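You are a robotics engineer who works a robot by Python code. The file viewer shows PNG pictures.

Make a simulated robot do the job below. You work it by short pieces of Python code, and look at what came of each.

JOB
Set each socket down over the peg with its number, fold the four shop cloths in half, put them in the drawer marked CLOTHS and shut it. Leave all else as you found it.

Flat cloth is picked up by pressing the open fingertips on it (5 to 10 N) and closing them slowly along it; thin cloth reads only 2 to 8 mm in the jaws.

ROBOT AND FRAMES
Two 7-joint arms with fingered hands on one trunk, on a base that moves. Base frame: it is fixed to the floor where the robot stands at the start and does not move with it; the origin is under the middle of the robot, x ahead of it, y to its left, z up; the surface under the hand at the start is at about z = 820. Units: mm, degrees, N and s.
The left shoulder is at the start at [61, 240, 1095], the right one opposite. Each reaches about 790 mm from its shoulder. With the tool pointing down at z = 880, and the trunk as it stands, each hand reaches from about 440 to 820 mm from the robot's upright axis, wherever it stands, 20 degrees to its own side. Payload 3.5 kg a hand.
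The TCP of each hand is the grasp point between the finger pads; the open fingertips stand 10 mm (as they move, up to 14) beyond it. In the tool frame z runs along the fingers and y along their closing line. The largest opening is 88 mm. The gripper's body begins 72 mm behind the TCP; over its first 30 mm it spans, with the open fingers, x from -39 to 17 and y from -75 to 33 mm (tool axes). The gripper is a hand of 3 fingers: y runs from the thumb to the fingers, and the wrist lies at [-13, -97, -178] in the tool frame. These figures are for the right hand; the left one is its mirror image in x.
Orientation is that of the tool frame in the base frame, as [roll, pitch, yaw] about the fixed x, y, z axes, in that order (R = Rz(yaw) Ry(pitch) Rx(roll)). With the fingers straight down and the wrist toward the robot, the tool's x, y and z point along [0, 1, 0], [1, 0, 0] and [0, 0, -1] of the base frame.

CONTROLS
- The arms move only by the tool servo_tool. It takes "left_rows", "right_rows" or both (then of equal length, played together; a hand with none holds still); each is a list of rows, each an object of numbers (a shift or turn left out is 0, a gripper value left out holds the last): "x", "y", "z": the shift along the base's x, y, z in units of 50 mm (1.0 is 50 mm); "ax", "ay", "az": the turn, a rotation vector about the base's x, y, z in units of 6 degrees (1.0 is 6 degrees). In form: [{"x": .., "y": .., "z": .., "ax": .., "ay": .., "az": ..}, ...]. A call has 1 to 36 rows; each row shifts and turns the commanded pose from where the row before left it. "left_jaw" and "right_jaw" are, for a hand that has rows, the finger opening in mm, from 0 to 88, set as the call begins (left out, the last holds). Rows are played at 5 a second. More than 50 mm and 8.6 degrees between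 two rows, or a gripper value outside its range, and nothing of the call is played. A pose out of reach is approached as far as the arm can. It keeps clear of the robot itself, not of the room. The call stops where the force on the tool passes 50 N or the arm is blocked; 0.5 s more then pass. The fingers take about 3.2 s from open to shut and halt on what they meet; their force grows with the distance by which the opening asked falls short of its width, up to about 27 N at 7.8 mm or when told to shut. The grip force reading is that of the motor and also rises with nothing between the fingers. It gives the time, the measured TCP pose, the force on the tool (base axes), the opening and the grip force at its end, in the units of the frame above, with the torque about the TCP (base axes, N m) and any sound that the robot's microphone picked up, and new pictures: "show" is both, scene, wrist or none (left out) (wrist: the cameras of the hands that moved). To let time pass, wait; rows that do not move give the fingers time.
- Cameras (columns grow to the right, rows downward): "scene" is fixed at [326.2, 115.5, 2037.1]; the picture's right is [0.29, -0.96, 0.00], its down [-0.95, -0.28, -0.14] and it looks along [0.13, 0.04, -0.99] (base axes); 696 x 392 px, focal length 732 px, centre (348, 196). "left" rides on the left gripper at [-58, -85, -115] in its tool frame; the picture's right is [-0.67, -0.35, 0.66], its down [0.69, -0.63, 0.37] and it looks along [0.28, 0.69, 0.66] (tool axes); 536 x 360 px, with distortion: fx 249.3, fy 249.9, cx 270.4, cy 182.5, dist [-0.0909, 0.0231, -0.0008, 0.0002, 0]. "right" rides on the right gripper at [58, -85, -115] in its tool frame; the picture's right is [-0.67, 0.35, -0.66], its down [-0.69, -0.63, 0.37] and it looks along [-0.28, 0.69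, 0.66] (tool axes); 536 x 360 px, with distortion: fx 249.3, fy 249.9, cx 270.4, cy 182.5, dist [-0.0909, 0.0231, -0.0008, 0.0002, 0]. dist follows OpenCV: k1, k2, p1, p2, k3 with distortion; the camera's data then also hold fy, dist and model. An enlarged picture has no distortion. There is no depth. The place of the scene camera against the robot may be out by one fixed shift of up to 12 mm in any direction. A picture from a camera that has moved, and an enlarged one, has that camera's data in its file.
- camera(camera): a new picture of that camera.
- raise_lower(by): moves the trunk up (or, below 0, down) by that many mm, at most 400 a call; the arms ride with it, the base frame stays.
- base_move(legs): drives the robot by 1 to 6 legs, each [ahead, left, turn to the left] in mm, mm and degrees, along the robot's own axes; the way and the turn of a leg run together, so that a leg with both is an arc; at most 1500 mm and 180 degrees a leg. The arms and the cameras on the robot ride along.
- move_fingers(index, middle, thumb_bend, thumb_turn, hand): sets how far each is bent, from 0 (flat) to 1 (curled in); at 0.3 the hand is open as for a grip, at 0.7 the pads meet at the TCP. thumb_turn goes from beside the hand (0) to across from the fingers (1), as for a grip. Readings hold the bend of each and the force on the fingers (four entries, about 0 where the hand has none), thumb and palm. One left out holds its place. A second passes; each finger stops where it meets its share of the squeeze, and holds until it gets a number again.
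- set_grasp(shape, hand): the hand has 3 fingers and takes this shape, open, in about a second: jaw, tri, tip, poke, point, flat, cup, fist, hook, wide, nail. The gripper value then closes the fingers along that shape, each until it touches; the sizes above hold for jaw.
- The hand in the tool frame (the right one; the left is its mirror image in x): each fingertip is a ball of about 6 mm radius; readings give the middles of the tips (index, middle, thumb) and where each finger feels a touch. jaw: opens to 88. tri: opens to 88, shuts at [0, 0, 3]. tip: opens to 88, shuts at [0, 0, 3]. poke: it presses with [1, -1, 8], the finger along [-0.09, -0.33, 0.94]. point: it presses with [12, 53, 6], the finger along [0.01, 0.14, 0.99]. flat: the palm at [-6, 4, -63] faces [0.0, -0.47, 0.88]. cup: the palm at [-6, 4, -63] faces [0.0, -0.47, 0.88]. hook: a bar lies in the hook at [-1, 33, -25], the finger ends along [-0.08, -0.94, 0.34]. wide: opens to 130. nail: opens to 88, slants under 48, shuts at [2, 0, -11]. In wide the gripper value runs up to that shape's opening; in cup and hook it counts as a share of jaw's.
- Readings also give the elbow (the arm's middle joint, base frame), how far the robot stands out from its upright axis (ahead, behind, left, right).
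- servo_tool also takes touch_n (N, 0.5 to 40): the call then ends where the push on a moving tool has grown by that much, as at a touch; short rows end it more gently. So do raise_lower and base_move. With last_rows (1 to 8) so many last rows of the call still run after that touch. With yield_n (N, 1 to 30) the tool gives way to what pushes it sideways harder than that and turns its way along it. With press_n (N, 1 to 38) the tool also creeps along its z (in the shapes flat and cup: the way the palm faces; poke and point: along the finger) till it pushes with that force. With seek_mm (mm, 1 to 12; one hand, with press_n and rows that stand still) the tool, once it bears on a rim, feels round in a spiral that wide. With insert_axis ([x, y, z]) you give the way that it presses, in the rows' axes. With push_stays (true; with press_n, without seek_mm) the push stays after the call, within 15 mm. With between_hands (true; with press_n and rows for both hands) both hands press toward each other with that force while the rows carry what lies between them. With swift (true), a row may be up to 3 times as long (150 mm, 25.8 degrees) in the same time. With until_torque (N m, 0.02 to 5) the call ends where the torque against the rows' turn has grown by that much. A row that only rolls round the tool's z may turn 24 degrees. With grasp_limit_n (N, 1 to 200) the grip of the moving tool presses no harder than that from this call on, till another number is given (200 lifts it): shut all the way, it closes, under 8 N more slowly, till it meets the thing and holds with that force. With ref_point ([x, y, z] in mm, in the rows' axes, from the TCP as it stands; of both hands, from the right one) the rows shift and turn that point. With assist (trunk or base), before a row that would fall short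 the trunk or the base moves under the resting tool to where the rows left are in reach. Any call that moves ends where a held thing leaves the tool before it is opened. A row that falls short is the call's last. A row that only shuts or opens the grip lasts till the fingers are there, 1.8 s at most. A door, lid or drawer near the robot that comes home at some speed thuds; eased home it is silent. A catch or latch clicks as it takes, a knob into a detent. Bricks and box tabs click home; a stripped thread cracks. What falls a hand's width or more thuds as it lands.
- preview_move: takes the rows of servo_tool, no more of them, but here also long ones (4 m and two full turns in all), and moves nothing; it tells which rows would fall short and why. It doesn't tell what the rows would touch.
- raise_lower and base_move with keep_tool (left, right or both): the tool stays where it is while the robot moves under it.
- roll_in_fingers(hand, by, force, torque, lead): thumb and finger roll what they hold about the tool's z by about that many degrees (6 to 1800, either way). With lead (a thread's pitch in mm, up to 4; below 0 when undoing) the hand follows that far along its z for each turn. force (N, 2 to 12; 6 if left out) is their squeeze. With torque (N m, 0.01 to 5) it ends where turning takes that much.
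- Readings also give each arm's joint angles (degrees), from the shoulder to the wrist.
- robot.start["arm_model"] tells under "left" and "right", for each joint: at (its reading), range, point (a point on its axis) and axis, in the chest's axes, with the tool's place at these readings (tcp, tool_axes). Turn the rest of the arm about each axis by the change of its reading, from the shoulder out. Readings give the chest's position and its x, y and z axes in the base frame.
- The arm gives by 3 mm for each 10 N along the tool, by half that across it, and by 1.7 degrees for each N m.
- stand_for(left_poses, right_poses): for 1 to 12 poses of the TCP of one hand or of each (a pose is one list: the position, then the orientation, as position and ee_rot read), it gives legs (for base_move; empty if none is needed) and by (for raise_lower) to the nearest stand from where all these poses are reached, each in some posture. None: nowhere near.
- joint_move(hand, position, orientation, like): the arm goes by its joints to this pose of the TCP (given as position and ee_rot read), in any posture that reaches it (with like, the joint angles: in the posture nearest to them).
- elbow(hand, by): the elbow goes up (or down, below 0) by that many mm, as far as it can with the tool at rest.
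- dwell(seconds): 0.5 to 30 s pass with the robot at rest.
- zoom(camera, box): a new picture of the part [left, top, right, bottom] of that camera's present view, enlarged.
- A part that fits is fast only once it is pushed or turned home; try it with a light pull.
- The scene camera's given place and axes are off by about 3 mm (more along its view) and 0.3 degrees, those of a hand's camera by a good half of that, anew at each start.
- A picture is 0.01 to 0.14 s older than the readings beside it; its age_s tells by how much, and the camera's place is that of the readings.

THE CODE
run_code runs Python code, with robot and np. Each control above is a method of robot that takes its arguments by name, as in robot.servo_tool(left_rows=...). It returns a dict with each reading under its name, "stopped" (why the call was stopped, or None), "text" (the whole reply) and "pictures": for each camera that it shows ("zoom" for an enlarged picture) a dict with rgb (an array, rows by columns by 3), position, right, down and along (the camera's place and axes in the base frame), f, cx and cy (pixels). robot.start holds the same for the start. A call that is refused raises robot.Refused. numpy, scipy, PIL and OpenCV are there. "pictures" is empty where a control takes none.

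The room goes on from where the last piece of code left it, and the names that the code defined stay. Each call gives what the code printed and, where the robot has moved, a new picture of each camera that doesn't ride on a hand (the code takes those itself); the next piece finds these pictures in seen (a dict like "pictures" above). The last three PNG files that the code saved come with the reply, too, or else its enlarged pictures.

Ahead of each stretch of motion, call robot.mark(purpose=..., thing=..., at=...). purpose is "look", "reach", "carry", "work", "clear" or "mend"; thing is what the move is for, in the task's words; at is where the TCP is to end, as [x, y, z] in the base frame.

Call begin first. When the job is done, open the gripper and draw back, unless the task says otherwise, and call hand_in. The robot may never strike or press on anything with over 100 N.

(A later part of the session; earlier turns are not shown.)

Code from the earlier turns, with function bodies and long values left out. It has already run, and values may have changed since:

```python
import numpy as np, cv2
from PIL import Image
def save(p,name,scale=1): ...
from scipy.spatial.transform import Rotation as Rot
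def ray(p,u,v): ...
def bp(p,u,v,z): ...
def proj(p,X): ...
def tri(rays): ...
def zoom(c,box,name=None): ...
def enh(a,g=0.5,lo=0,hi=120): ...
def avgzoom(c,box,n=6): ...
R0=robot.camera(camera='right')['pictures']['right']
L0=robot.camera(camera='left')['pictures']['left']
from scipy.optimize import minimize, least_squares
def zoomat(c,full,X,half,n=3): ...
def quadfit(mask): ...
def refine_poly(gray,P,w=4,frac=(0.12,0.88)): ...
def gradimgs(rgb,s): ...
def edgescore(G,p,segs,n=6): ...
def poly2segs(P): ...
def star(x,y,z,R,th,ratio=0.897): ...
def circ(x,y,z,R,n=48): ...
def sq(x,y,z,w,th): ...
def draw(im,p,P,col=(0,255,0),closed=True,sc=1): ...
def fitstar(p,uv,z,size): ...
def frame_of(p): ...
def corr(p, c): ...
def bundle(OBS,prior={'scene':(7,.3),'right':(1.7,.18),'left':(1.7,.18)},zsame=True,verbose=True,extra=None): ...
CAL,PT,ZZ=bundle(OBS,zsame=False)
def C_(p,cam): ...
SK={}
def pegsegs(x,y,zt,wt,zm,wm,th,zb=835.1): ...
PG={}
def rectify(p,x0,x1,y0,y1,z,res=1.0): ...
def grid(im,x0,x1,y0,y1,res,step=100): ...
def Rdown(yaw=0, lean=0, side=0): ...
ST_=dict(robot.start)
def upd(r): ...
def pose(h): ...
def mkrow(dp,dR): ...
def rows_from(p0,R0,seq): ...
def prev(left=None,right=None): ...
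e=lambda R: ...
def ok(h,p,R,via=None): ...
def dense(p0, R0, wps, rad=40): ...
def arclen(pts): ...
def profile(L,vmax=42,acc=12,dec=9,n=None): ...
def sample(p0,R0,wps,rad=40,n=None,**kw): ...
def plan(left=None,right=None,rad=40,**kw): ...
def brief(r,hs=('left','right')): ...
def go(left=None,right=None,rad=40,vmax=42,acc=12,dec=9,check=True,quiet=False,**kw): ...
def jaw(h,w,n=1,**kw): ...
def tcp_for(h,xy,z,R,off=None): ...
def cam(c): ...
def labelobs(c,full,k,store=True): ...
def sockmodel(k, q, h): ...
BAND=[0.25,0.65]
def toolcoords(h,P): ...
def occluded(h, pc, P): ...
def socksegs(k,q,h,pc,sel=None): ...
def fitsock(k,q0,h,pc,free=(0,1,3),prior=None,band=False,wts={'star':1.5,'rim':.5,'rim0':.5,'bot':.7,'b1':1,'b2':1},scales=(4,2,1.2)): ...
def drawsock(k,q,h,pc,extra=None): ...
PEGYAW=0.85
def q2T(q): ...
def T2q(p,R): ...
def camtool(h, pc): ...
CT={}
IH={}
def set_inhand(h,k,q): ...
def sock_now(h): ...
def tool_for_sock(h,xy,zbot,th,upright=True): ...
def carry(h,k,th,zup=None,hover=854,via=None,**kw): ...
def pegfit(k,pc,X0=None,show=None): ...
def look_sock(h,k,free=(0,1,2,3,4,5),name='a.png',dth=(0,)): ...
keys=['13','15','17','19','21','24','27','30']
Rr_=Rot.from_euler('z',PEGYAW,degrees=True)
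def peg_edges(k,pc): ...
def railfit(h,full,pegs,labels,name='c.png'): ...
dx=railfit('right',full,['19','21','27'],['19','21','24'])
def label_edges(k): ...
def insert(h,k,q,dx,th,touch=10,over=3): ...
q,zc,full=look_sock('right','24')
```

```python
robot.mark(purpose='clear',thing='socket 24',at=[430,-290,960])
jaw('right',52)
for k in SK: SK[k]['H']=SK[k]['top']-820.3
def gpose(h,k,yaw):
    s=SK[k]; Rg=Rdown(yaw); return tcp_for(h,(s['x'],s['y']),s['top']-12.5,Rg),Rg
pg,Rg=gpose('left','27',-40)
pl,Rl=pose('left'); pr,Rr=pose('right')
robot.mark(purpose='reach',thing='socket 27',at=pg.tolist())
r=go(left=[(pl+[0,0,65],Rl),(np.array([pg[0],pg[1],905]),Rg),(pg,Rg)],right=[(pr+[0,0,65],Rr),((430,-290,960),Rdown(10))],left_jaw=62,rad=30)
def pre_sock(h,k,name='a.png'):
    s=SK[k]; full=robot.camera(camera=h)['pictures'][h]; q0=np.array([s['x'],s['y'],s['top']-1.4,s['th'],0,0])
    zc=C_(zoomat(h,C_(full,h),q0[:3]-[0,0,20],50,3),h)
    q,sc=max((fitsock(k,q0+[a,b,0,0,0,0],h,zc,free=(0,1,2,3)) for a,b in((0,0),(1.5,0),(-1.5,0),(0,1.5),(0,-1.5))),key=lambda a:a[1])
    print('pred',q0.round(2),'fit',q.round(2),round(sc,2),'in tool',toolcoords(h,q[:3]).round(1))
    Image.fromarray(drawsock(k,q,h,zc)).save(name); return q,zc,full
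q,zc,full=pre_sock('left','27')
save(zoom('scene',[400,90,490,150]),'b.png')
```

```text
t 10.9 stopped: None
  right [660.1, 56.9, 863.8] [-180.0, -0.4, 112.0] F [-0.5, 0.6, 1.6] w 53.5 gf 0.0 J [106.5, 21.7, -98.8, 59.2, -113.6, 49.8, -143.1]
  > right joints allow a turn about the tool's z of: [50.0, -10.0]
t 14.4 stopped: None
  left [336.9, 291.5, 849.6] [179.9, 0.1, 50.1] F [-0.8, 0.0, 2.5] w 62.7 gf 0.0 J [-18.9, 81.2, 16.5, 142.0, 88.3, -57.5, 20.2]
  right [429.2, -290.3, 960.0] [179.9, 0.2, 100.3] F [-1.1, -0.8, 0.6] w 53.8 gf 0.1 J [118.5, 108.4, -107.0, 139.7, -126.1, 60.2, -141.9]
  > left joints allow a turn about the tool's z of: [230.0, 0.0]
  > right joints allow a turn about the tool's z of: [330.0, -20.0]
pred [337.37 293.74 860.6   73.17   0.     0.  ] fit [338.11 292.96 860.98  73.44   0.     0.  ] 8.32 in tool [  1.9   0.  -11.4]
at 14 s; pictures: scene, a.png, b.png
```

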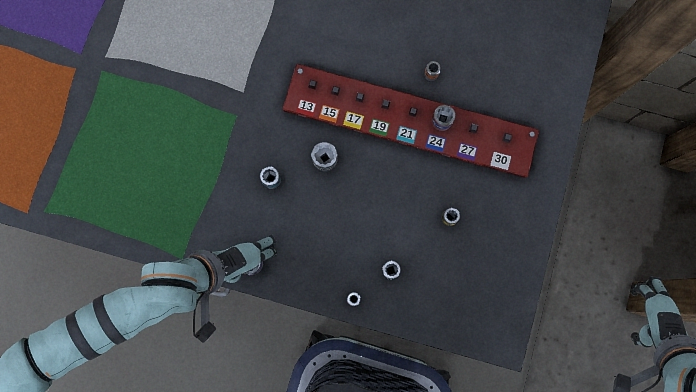

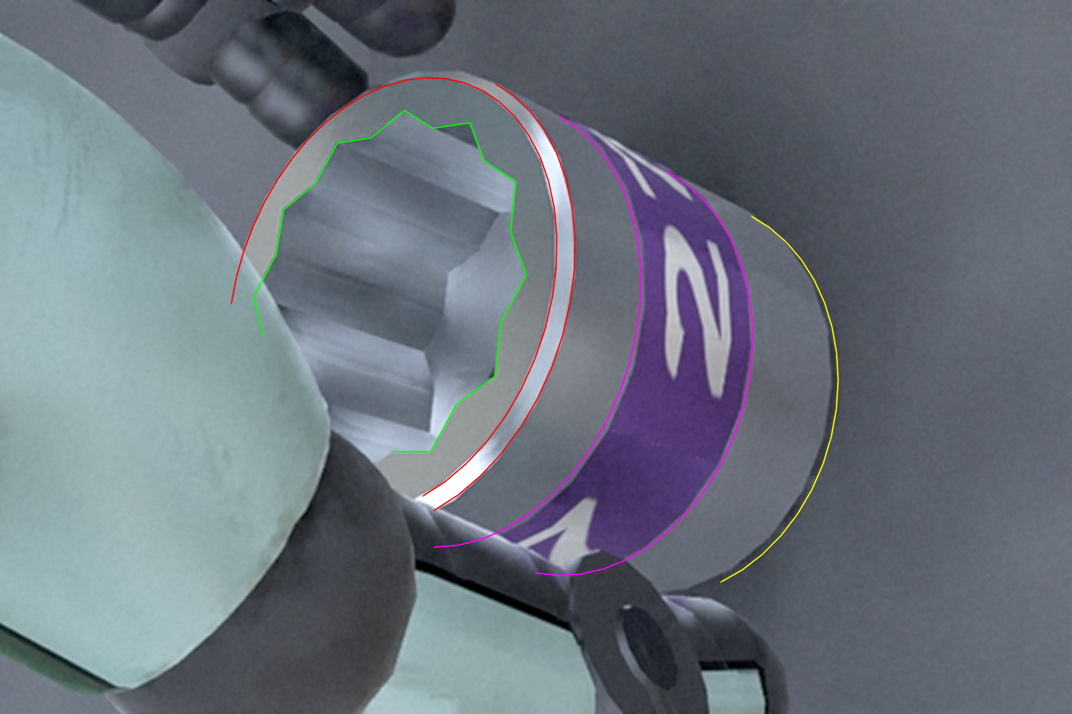

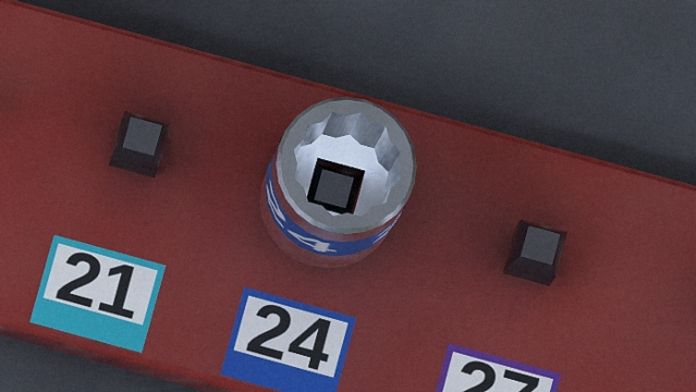

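```python
SK['27']['top']=861.3
def grip_sock(h,k,qpre,N=16):
    robot.mark(purpose='reach',thing='socket '+k,at=ST_[h+'_position'])
    r=jaw(h,0,1,grasp_limit_n=N); print(r[h+'_finger forces'])
    set_inhand(h,k,qpre)
    q,zc,full=look_sock(h,k,dth=(-6,-3,0,3,6),name='g.png'); set_inhand(h,k,q); return q
q=grip_sock('left','27',q)
if abs(q[3]-SK['27']['th'])<9:
    r=carry('left','27',90+PEGYAW,zup=882)
    q,zc,full=look_sock('left','27')
    dx=railfit('left',full,['30'],['24','27','30']); print(dx, 'error',q[:2]-PG['27'][:2]-dx[:2])
```

```text
t 17.1 stopped: None
  left [335.5, 292.5, 850.6] [179.9, 0.1, 50.2] F [-0.9, -2.0, 0.1] w 29.4 gf 15.7 J [-19.7, 81.0, 17.4, 142.2, 88.7, -57.6, 19.9]
  > left joints allow a turn about the tool's z of: [230.0, 0.0]
[9.4, 6.1, 0.0, 0.0, 15.4, 0.0]
pred [338.11 292.96 860.98  73.44   0.     0.  ] fit [336.01 294.33 862.38  74.61  -0.57  -0.3 ] 8.5
t 21.7 stopped: None
  left [660.4, -1.2, 883.9] [-179.7, -0.4, 66.2] F [-0.6, 0.3, -0.7] w 29.0 gf 15.9 J [80.7, 24.2, -48.3, 69.1, 70.2, -83.1, 54.3]
  > left joints allow a turn about the tool's z of: [60.0, -70.0]
pred [660.42   0.57 895.7   90.61   0.16  -0.28] fit [660.92   1.04 895.55  89.79  -0.14   0.45] 9.33
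[ 1.56771534 -2.31819567  0.31742931] error [-0.72253898  1.3377492 ]
at 22 s; pictures: scene, g.png, a.png, c.png
```

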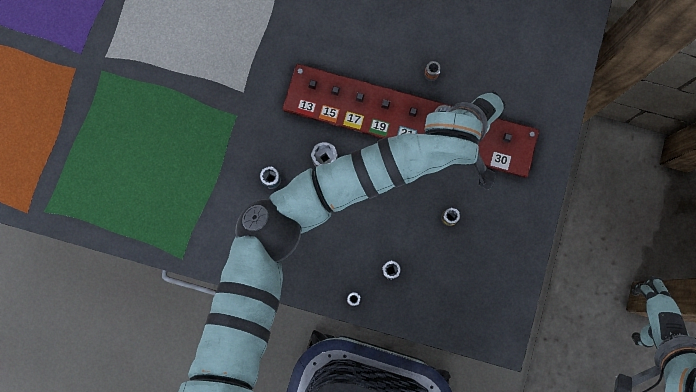

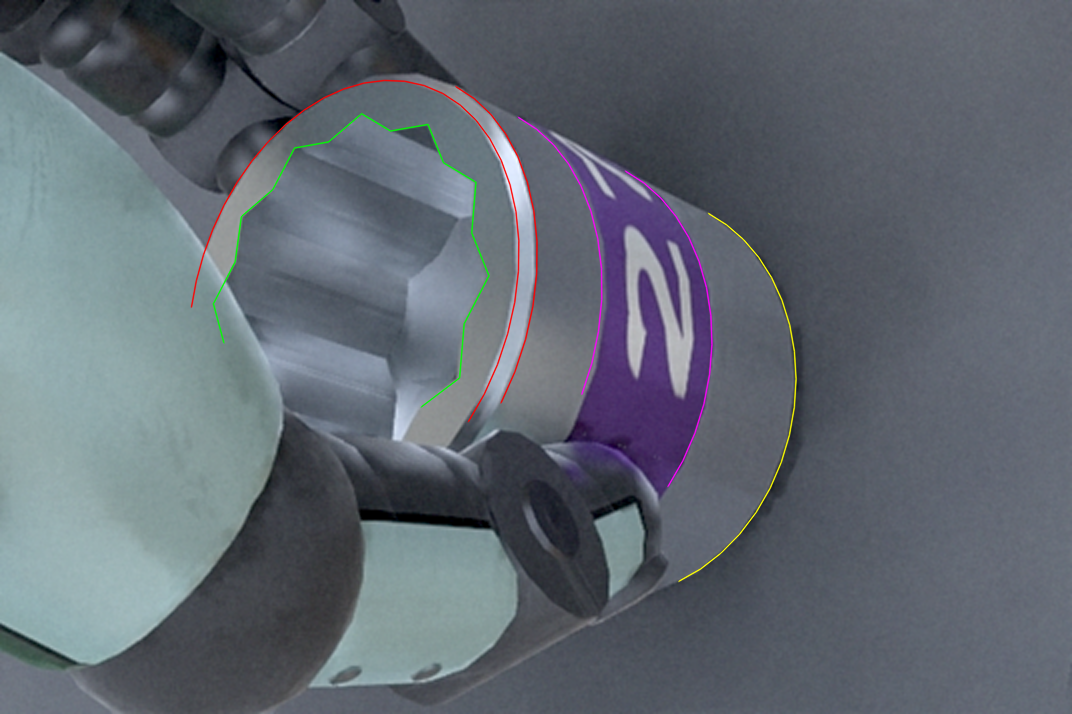

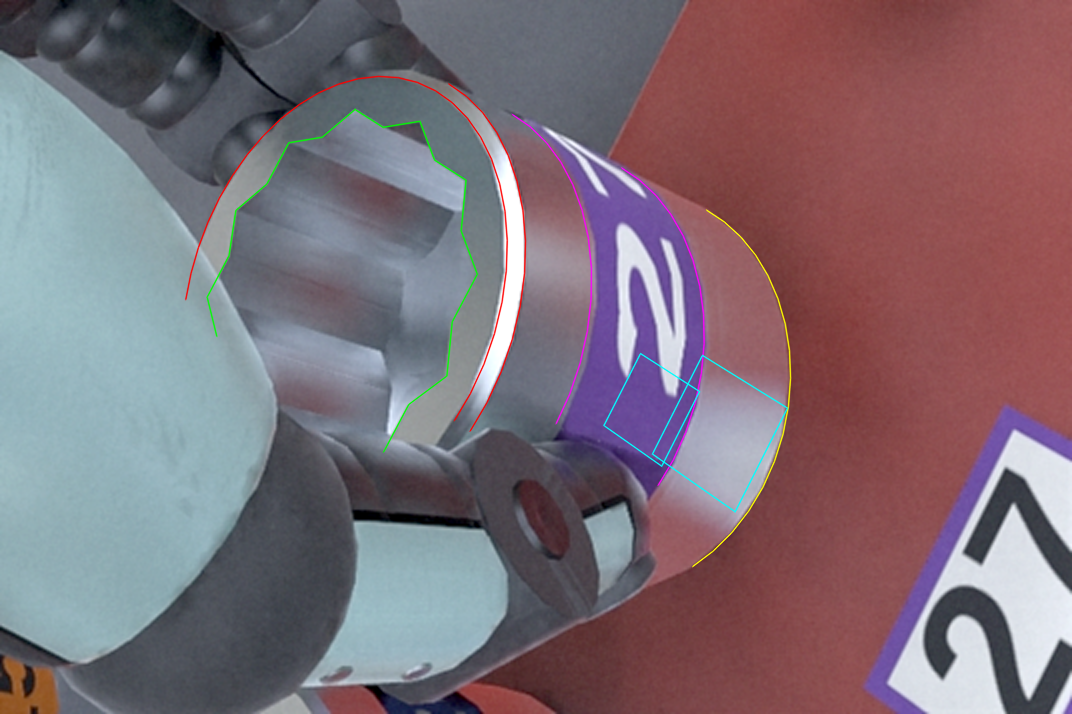

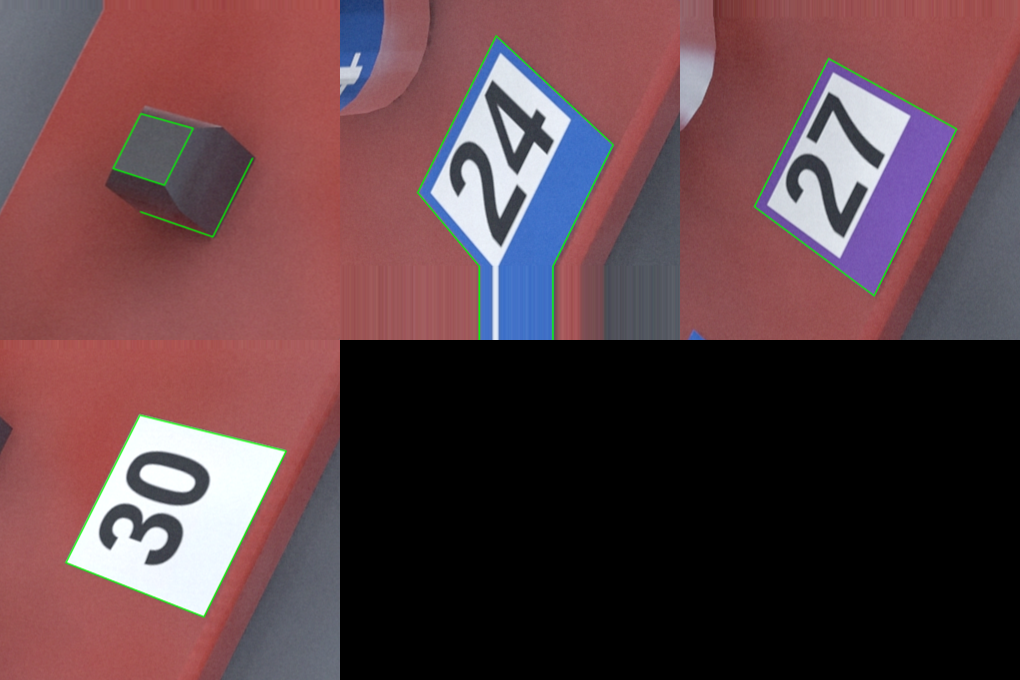

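```python
r=insert('left','27',q,dx,90+PEGYAW,over=3.5)
def seated(h,k,dx):
    q,zc,full=look_sock(h,k)
    gap=q[2]-(SK[k]['top']-820.3)-835.1-dx[2]
    print('bottom over rail',round(gap,2), (q[:2]-PG[k][:2]-dx[:2]).round(2)); return gap
gap=seated('left','27',dx)
```

```text
t 23.2 stopped: None
  left [661.5, -2.1, 863.4] [179.9, -0.7, 67.2] F [0.3, -2.5, 2.9] w 29.4 gf 16.0 J [79.2, 23.1, -49.4, 67.9, 66.9, -80.4, 54.6]
  > left joints allow a turn about the tool's z of: [60.0, -70.0]
socket [661.89   0.12 875.06  90.78  -0.03  -0.03] bottom over rail -1.36
pred [661.89   0.12 875.06  90.78  -0.03  -0.03] fit [661.85   0.21 875.58  90.69  -0.25  -0.39] 8.87
bottom over rail -0.84 [0.2  0.51]
at 23 s; pictures: scene, a.png
```

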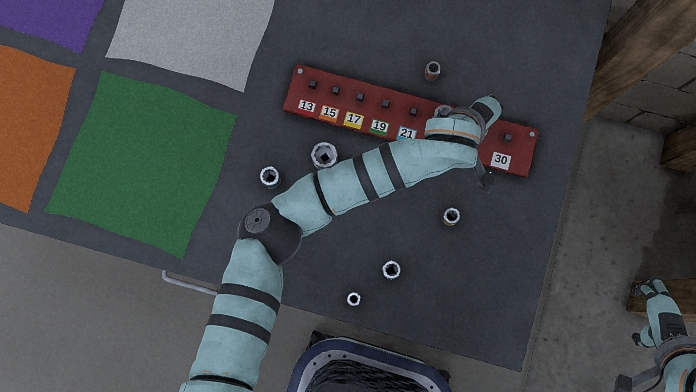

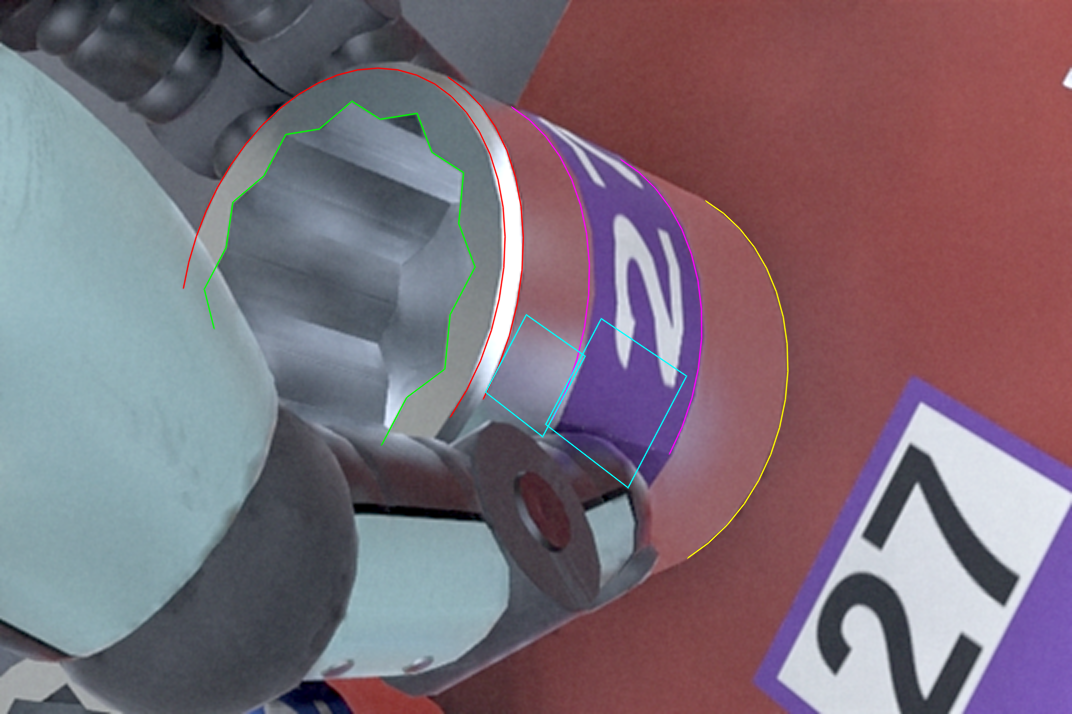

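```python
def release_and_reach(h,kprev,k,yaw,ztr=905,via=None):
    p0,Rc=pose(h)
    robot.mark(purpose='clear',thing='socket '+kprev,at=(p0+[0,0,45]).tolist())
    jaw(h,min(88,2*SK[kprev]['R']+10))
    p0,Rc=pose(h)
    pg,Rg=gpose(h,k,yaw)
    robot.mark(purpose='reach',thing='socket '+k,at=pg.tolist())
    r=go(**{h:[(np.array([p0[0],p0[1],ztr+5]),Rc)]+(via or [])+[(np.array([pg[0],pg[1],ztr]),Rg),(pg,Rg)],h+'_jaw':2*SK[k]['R']+23},rad=25)
    return pre_sock(h,k)
q,zc,full=release_and_reach('left','27','30',-60)
save(zoom('scene',[420,95,510,155]),'b.png')
```

```text
t 25.4 stopped: None
  left [661.5, -2.4, 863.6] [-180.0, -0.7, 67.2] F [-0.7, -2.4, 0.3] w 47.9 gf 0.0 J [79.3, 23.1, -49.4, 67.9, 67.0, -80.6, 54.7]
  > left joints allow a turn about the tool's z of: [60.0, -70.0]
t 28.7 stopped: None
  left [540.5, 227.5, 847.4] [-179.6, -0.2, 30.2] F [-0.2, -0.4, 0.8] w 64.4 gf 0.0 J [47.9, 59.4, -28.5, 98.9, 106.1, -79.9, -2.2]
  > left joints allow a turn about the tool's z of: [90.0, -110.0]
pred [541.69 227.58 861.1   52.5    0.     0.  ] fit [541.85 226.23 863.74  52.55   0.     0.  ] 8.22 in tool [  0.6   1.7 -16.3]
at 29 s; pictures: scene, a.png, b.png
```

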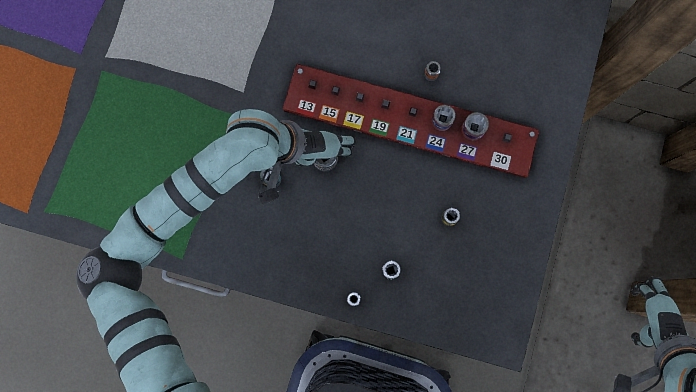

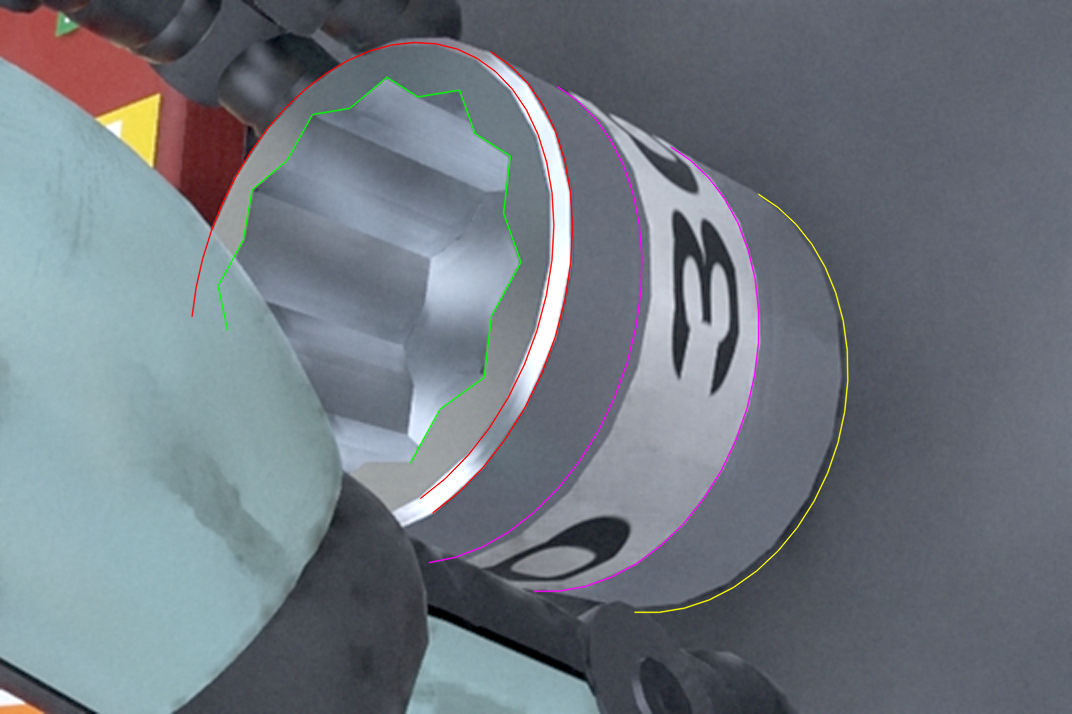

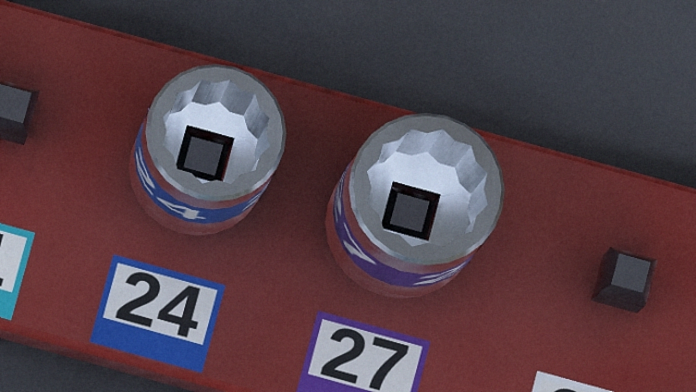

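```python
q,sc=fitsock('30',q,'left',zc,free=(0,1,2,3),band=True,scales=(3,1.8,1.2)); print(q.round(2),BAND,sc)
q=grip_sock('left','30',q)
if abs(q[3]-SK['30']['th'])<9:
    r=carry('left','30',90+PEGYAW,zup=892)
    q,zc,full=look_sock('left','30')
    dx=railfit('left',full,[],['27','30']); print(dx, 'error',q[:2]-PG['30'][:2]-dx[:2])
```

```text
[543.19 225.51 862.27  52.68   0.     0.  ] [np.float64(0.2794964459249156), np.float64(0.6638624751001467)] 10.23598688483792
t 30.7 stopped: None
  left [540.7, 226.9, 847.7] [-179.6, -0.2, 30.2] F [1.5, -1.6, 1.1] w 34.3 gf 16.1 J [48.0, 59.4, -28.5, 98.9, 106.1, -79.9, -2.1]
  > left joints allow a turn about the tool's z of: [90.0, -110.0]
[9.0, 5.9, 0.0, 0.0, 13.6, 0.0]
pred [543.19 225.51 862.27  52.68  -0.    -0.  ] fit [542.77 226.02 862.18  52.39  -0.47  -0.13] 10.54
t 34.6 stopped: None
  left [659.1, -56.0, 881.7] [-179.2, 0.0, 68.5] F [-0.2, -0.9, -1.9] w 33.3 gf 16.5 J [86.1, 16.2, -52.1, 59.8, 68.5, -81.3, 58.8]
  > left joints allow a turn about the tool's z of: [50.0, -50.0]
pred [661.38 -55.4  896.16  90.69  -0.33   0.05] fit [661.04 -54.56 895.76  90.7   -1.06  -0.05] 10.94
[ 1.43783177 -2.36205939  0.2374561 ] error [-1.30335344  3.92948964]
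at 35 s; pictures: scene, g.png, a.png, c.png
```

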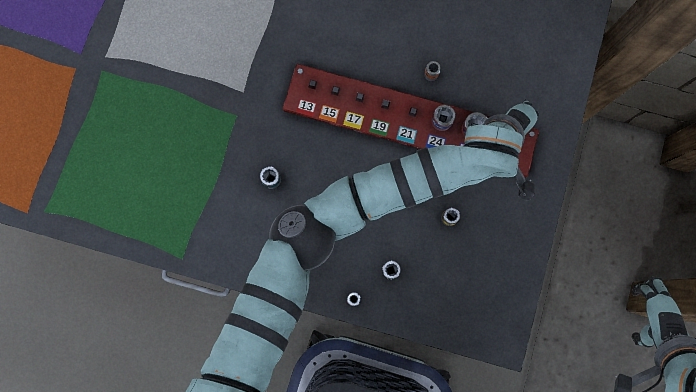

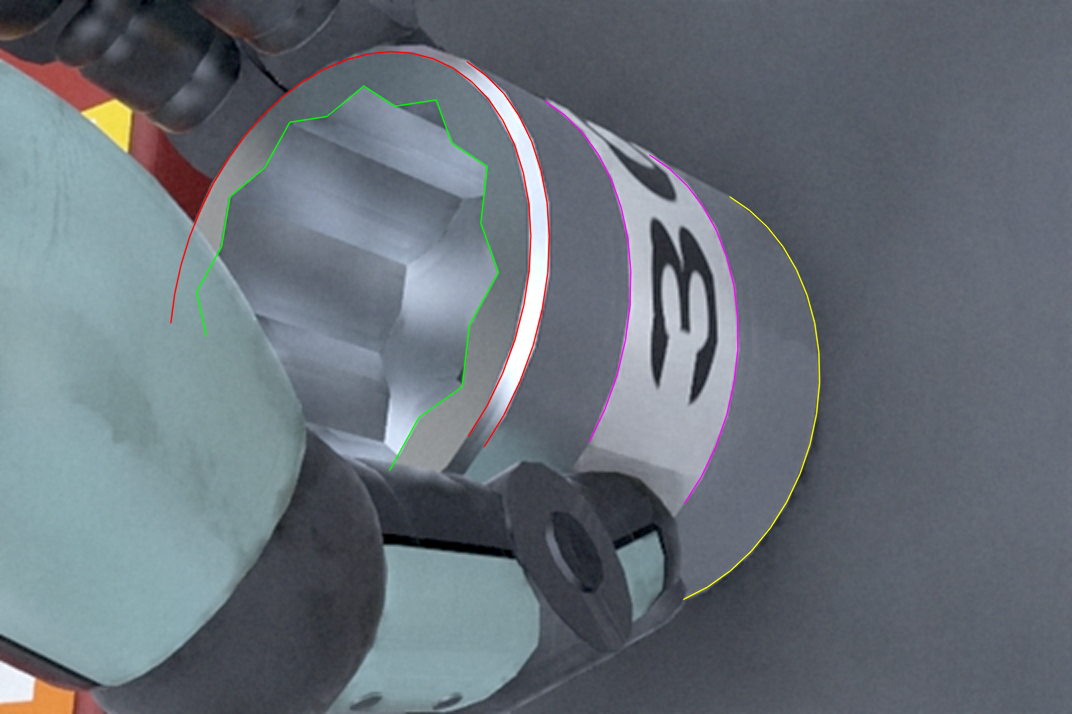

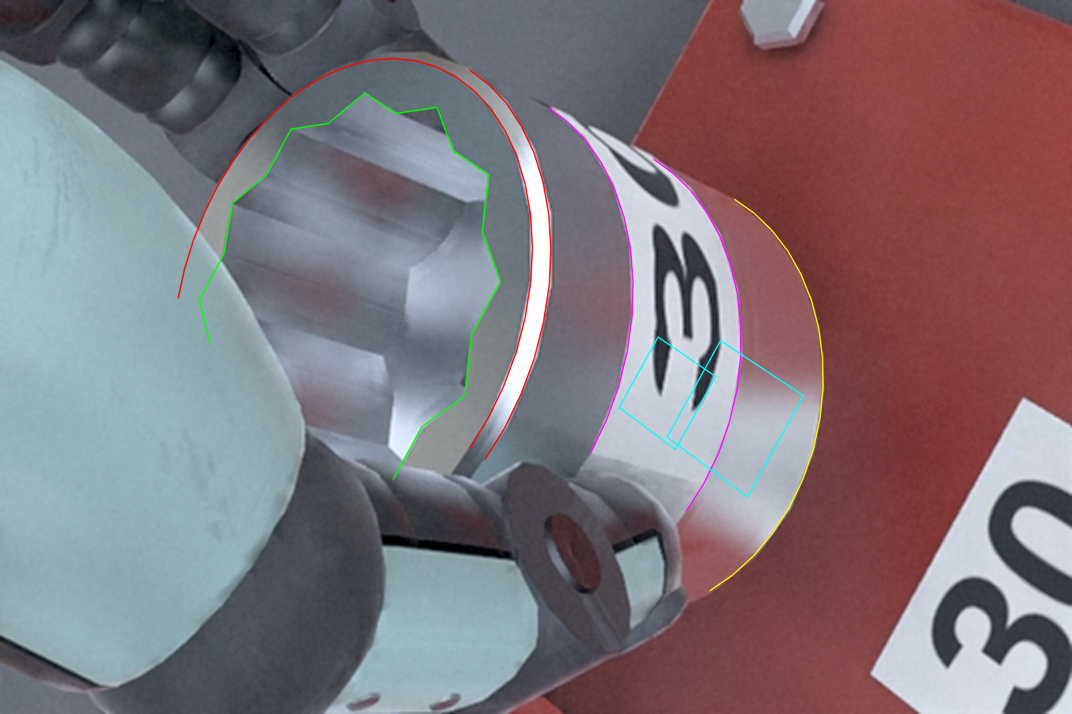

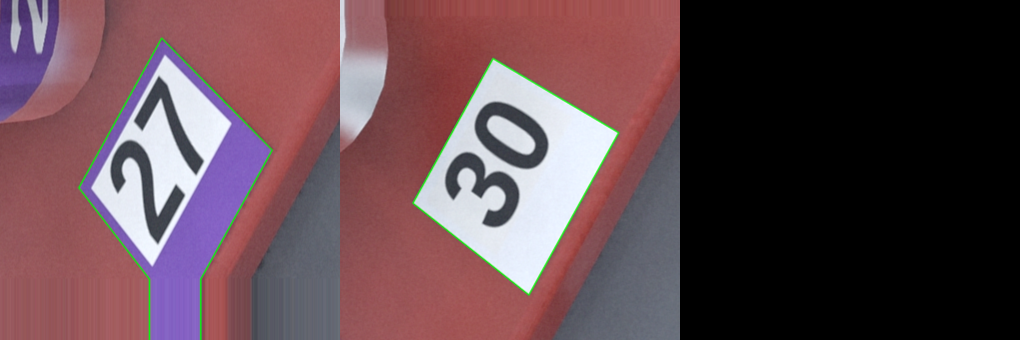

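```python
r=insert('left','30',q,dx,90+PEGYAW,over=3)
gap=seated('left','30',dx)
DXL=np.array([1.5,-2.3,0.3])
def carry(h,k,th,zup=None,hover=854,via=None,**kw):
    p0,Rc=pose(h); xy=PG[k][:2]+DXL[:2]; pt,Rt=tool_for_sock(h,xy,hover,th)
    pu,_=tool_for_sock(h,xy,zup or 870,th)
    robot.mark(purpose='carry',thing='socket '+k,at=(pt-[0,0,hover-835]).tolist())
    return go(**{h:[(np.array([p0[0],p0[1],pu[2]]),Rc)]+(via or [])+[(pu,Rt),(pt,Rt)]},rad=25,**kw)
```

```text
t 36.1 stopped: None
  left [660.8, -59.3, 862.0] [-179.0, -1.1, 68.6] F [2.9, -0.9, 1.6] w 33.3 gf 16.4 J [85.4, 14.4, -53.3, 57.2, 66.1, -79.1, 57.9]
  > left joints allow a turn about the tool's z of: [50.0, -50.0]
socket [662.69 -58.12 876.09  90.8    0.04  -0.26] bottom over rail -1.45
pred [662.69 -58.12 876.09  90.8    0.04  -0.26] fit [662.92 -57.82 876.33  90.72  -0.34  -0.48] 10.41
bottom over rail -1.2 [0.57 0.67]
at 36 s; pictures: scene, a.png
```

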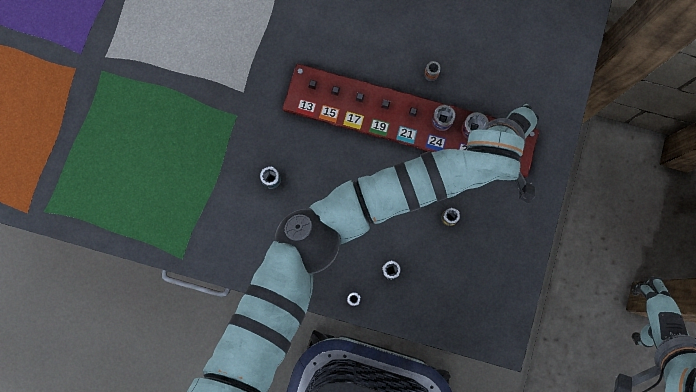

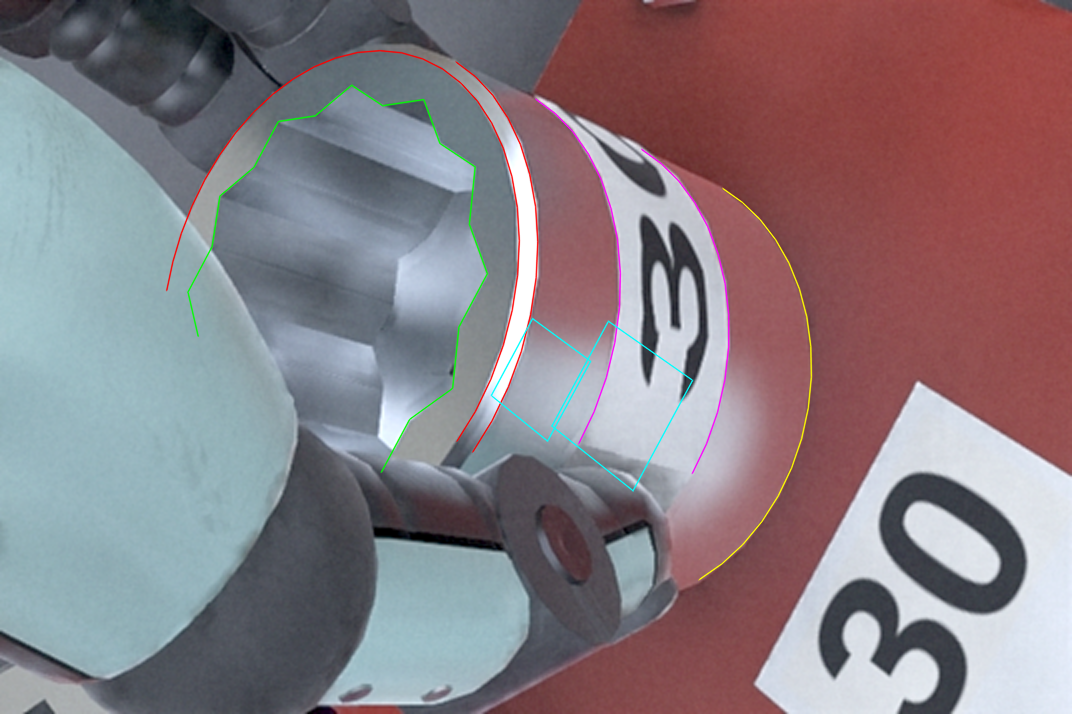

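```python
def gpose(h,k,yaw):
    s=SK[k]; Rg=Rdown(yaw); return tcp_for(h,(s['x']+DXL[0]*.7,s['y']+DXL[1]*.7),s['top']-11.5,Rg),Rg
def pre_sock(h,k,name='a.png'):
    s=SK[k]; full=robot.camera(camera=h)['pictures'][h]; q0=np.array([s['x']+DXL[0],s['y']+DXL[1],s['top'],s['th'],0,0])
    H=s['top']-820.3; BAND[:]=[1-30.3/H,1-14.2/H]
    zc=C_(zoomat(h,C_(full,h),q0[:3]-[0,0,20],50,3),h)
    q,sc=max((fitsock(k,q0+[a,b,0,0,0,0],h,zc,free=(0,1,3),scales=(4,2)) for a,b in((0,0),(1.5,0),(-1.5,0),(0,1.5),(0,-1.5))),key=lambda a:a[1])
    q,sc=fitsock(k,q,h,zc,free=(0,1,2,3),band=True,scales=(2.5,1.2))
    print('pred',q0.round(2),'fit',q.round(2),round(sc,2),'band',np.round(BAND,3),'in tool',toolcoords(h,q[:3]).round(1))
    Image.fromarray(drawsock(k,q,h,zc)).save(name); return q,zc,full
q,zc,full=release_and_reach('left','30','17',-55)
save(zoom('scene',[440,100,530,160]),'b.png')
```

```text
t 37.8 stopped: None
  left [659.9, -58.8, 862.3] [-178.9, -1.1, 68.6] F [-0.8, 0.2, 1.3] w 52.8 gf 0.1 J [85.4, 14.4, -53.2, 57.1, 66.3, -79.2, 57.8]
  > left joints allow a turn about the tool's z of: [50.0, -50.0]
t 40.8 stopped: None
  left [505.2, -4.2, 845.1] [179.9, 0.1, 35.2] F [0.2, -0.7, 0.4] w 49.8 gf 0.0 J [64.6, 35.2, -49.0, 105.0, 78.2, -82.7, 40.3]
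  > left joints allow a turn about the tool's z of: [130.0, -80.0]
pred [506.38  -3.14 858.3   66.37   0.     0.  ] fit [506.74  -3.55 857.49  66.33   0.     0.  ] 10.73 band [0.198 0.621] in tool [  1.6   0.4 -12.4]
at 41 s; pictures: scene, a.png, b.png
```

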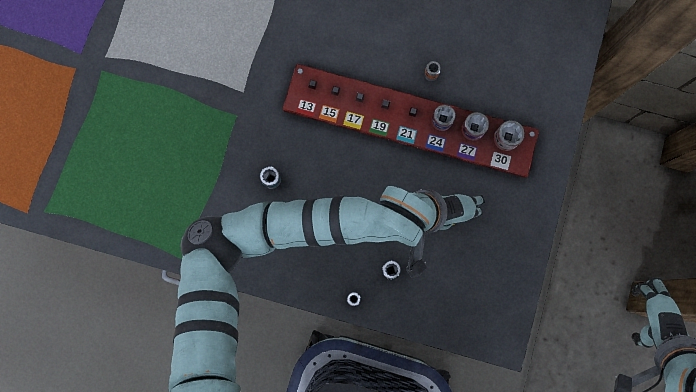

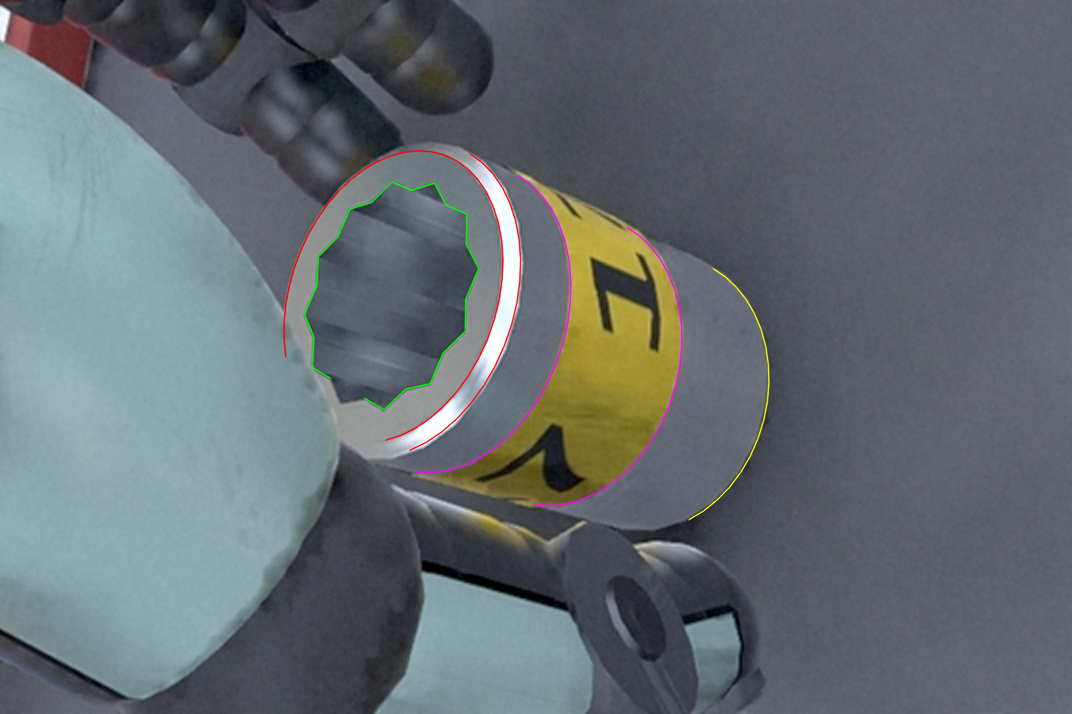

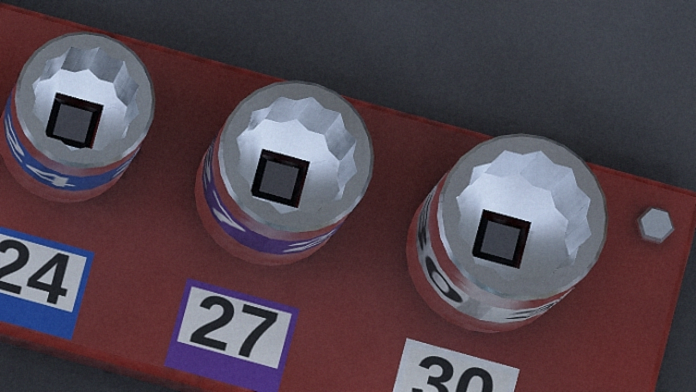

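```python
q=grip_sock('left','17',q,N=14)
if abs(q[3]-SK['17']['th'])<9:
    r=carry('left','17',90+PEGYAW,zup=868)
    q,zc,full=look_sock('left','17')
    dx=railfit('left',full,['19','21'],['17','19','21']); print(dx, 'error',q[:2]-PG['17'][:2]-dx[:2])
```

```text
t 42.7 stopped: None
  left [505.0, -4.2, 845.2] [179.9, 0.1, 35.2] F [-0.2, -0.7, 0.4] w 18.8 gf 14.7 J [64.6, 35.2, -49.0, 105.0, 78.2, -82.7, 40.3]
  > left joints allow a turn about the tool's z of: [130.0, -80.0]
[7.2, 4.4, 0.0, 0.1, 11.8, 0.0]
pred [506.74  -3.55 857.49  66.33  -0.     0.  ] fit [508.29  -3.94 857.56  69.44  -0.57   1.01] 10.73
t 46.0 stopped: None
  left [655.9, 196.4, 879.7] [179.8, -1.2, 56.4] F [-1.3, -0.5, 1.1] w 18.5 gf 14.0 J [66.6, 48.8, -37.9, 80.0, 87.5, -77.3, 23.2]
  > left joints allow a turn about the tool's z of: [60.0, -130.0]
pred [658.71 197.61 892.12  90.64   0.13  -0.07] fit [658.65 197.78 892.18  89.86   0.59  -0.46] 10.96
[ 1.46965865 -1.767857    0.47013739] error [-0.00322069 -0.90880109]
at 46 s; pictures: scene, g.png, a.png, c.png
```

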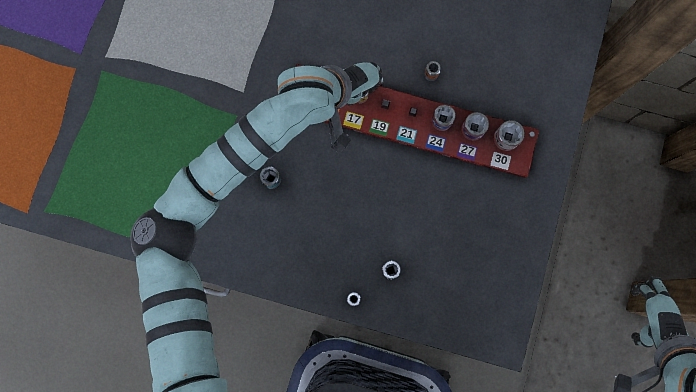

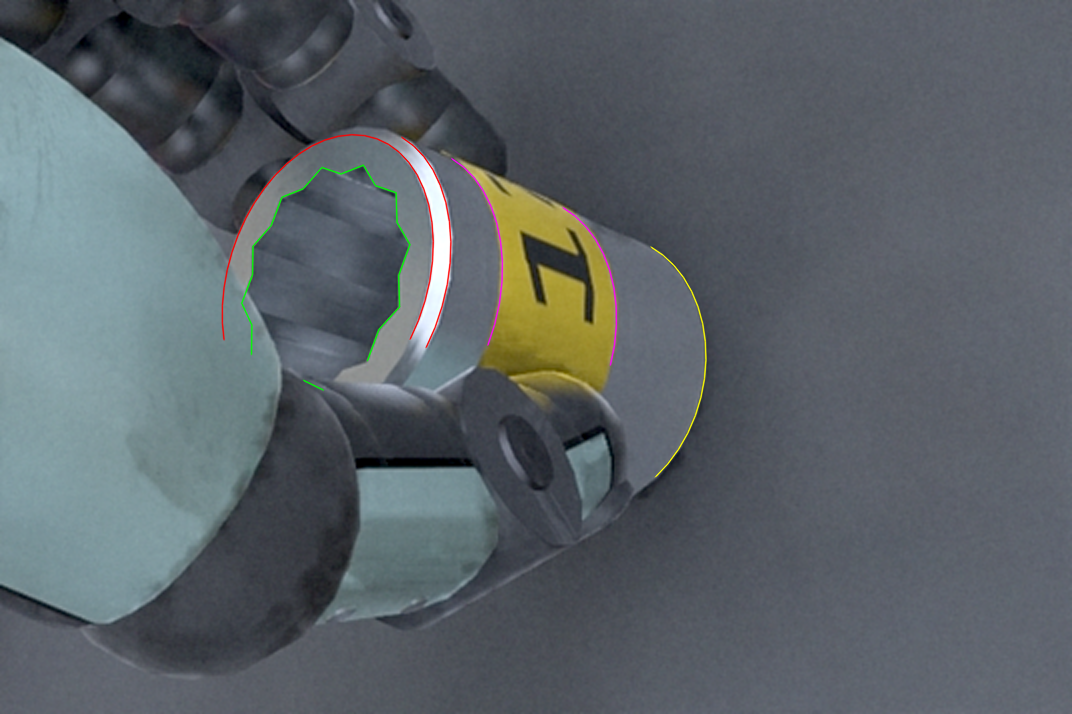

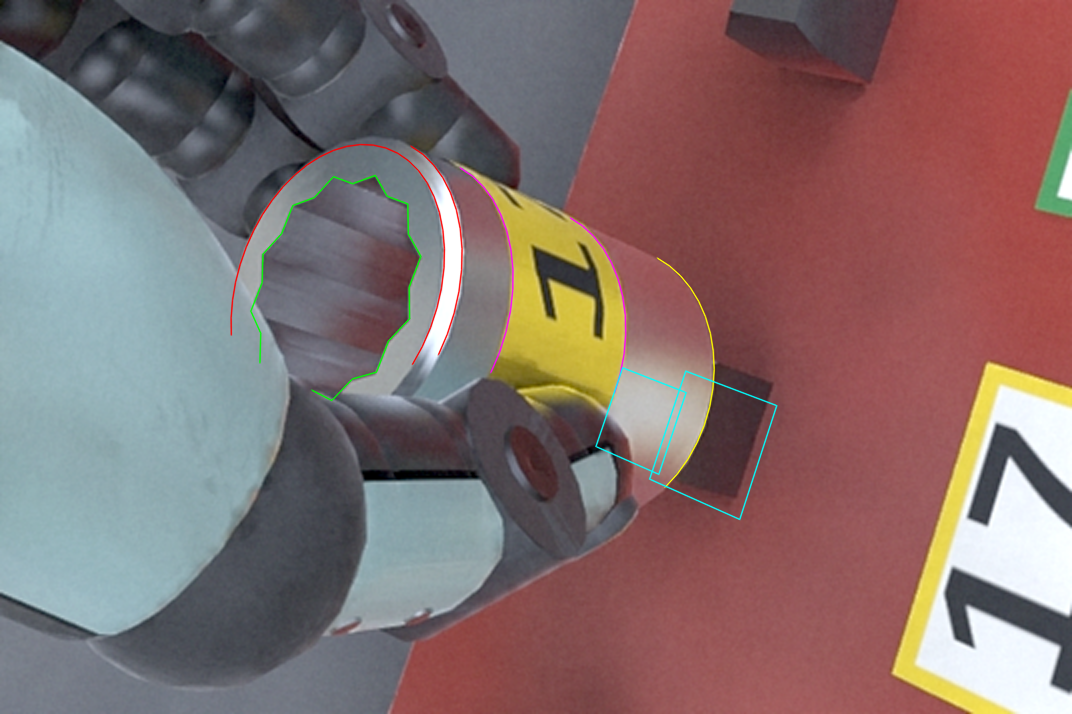

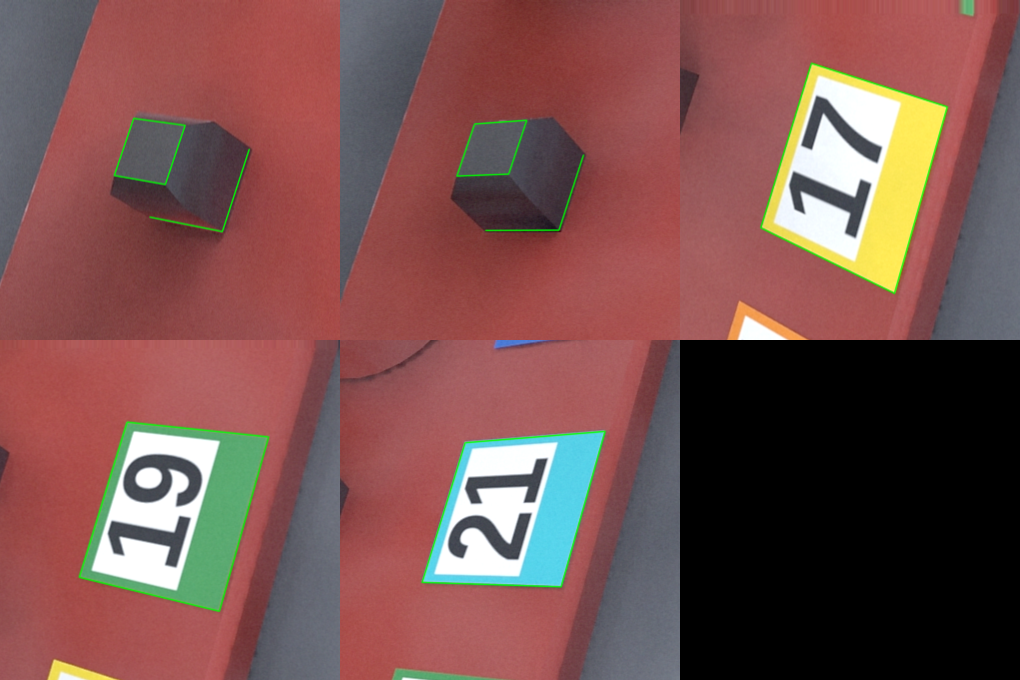

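```python
r=insert('left','17',q,dx,90+PEGYAW,over=3)
gap=seated('left','17',dx)
if gap<1:
    q,zc,full=release_and_reach('left','17','21',-25)
    save(zoom('scene',[320,70,410,130]),'b.png')
```

```text
t 47.5 stopped: None
  left [656.2, 196.9, 858.9] [179.7, -0.5, 57.5] F [2.3, -0.4, 3.8] w 18.8 gf 14.1 J [64.6, 47.9, -38.1, 79.2, 85.4, -74.7, 22.7]
  > left joints allow a turn about the tool's z of: [60.0, -130.0]
socket [658.99 198.47 871.35  90.96  -0.04  -0.15] bottom over rail -2.22
pred [658.99 198.47 871.35  90.96  -0.04  -0.15] fit [659.11 198.58 871.65  90.7    0.47  -1.22] 10.61
bottom over rail -1.92 [ 0.45 -0.11]
t 49.8 stopped: None
  left [656.0, 197.2, 859.2] [179.8, -0.4, 57.4] F [-1.4, -0.6, 1.9] w 36.0 gf 0.1 J [64.8, 47.8, -38.1, 79.0, 85.5, -74.9, 22.6]
  > left joints allow a turn about the tool's z of: [60.0, -130.0]
t 52.4 stopped: None
  left [482.3, 300.9, 845.7] [-180.0, 0.0, 65.0] F [-0.1, -0.3, 1.5] w 52.5 gf 0.0 J [29.4, 80.4, -23.6, 120.5, 82.6, -62.5, 38.8]
  > left joints allow a turn about the tool's z of: [130.0, -80.0]
pred [483.81 301.87 858.3   78.81   0.     0.  ] fit [483.36 303.15 859.05  78.97   0.     0.  ] 9.91 band [0.211 0.631] in tool [  2.5   0.  -13.3]
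at 52 s; pictures: scene, a.png, b.png
```

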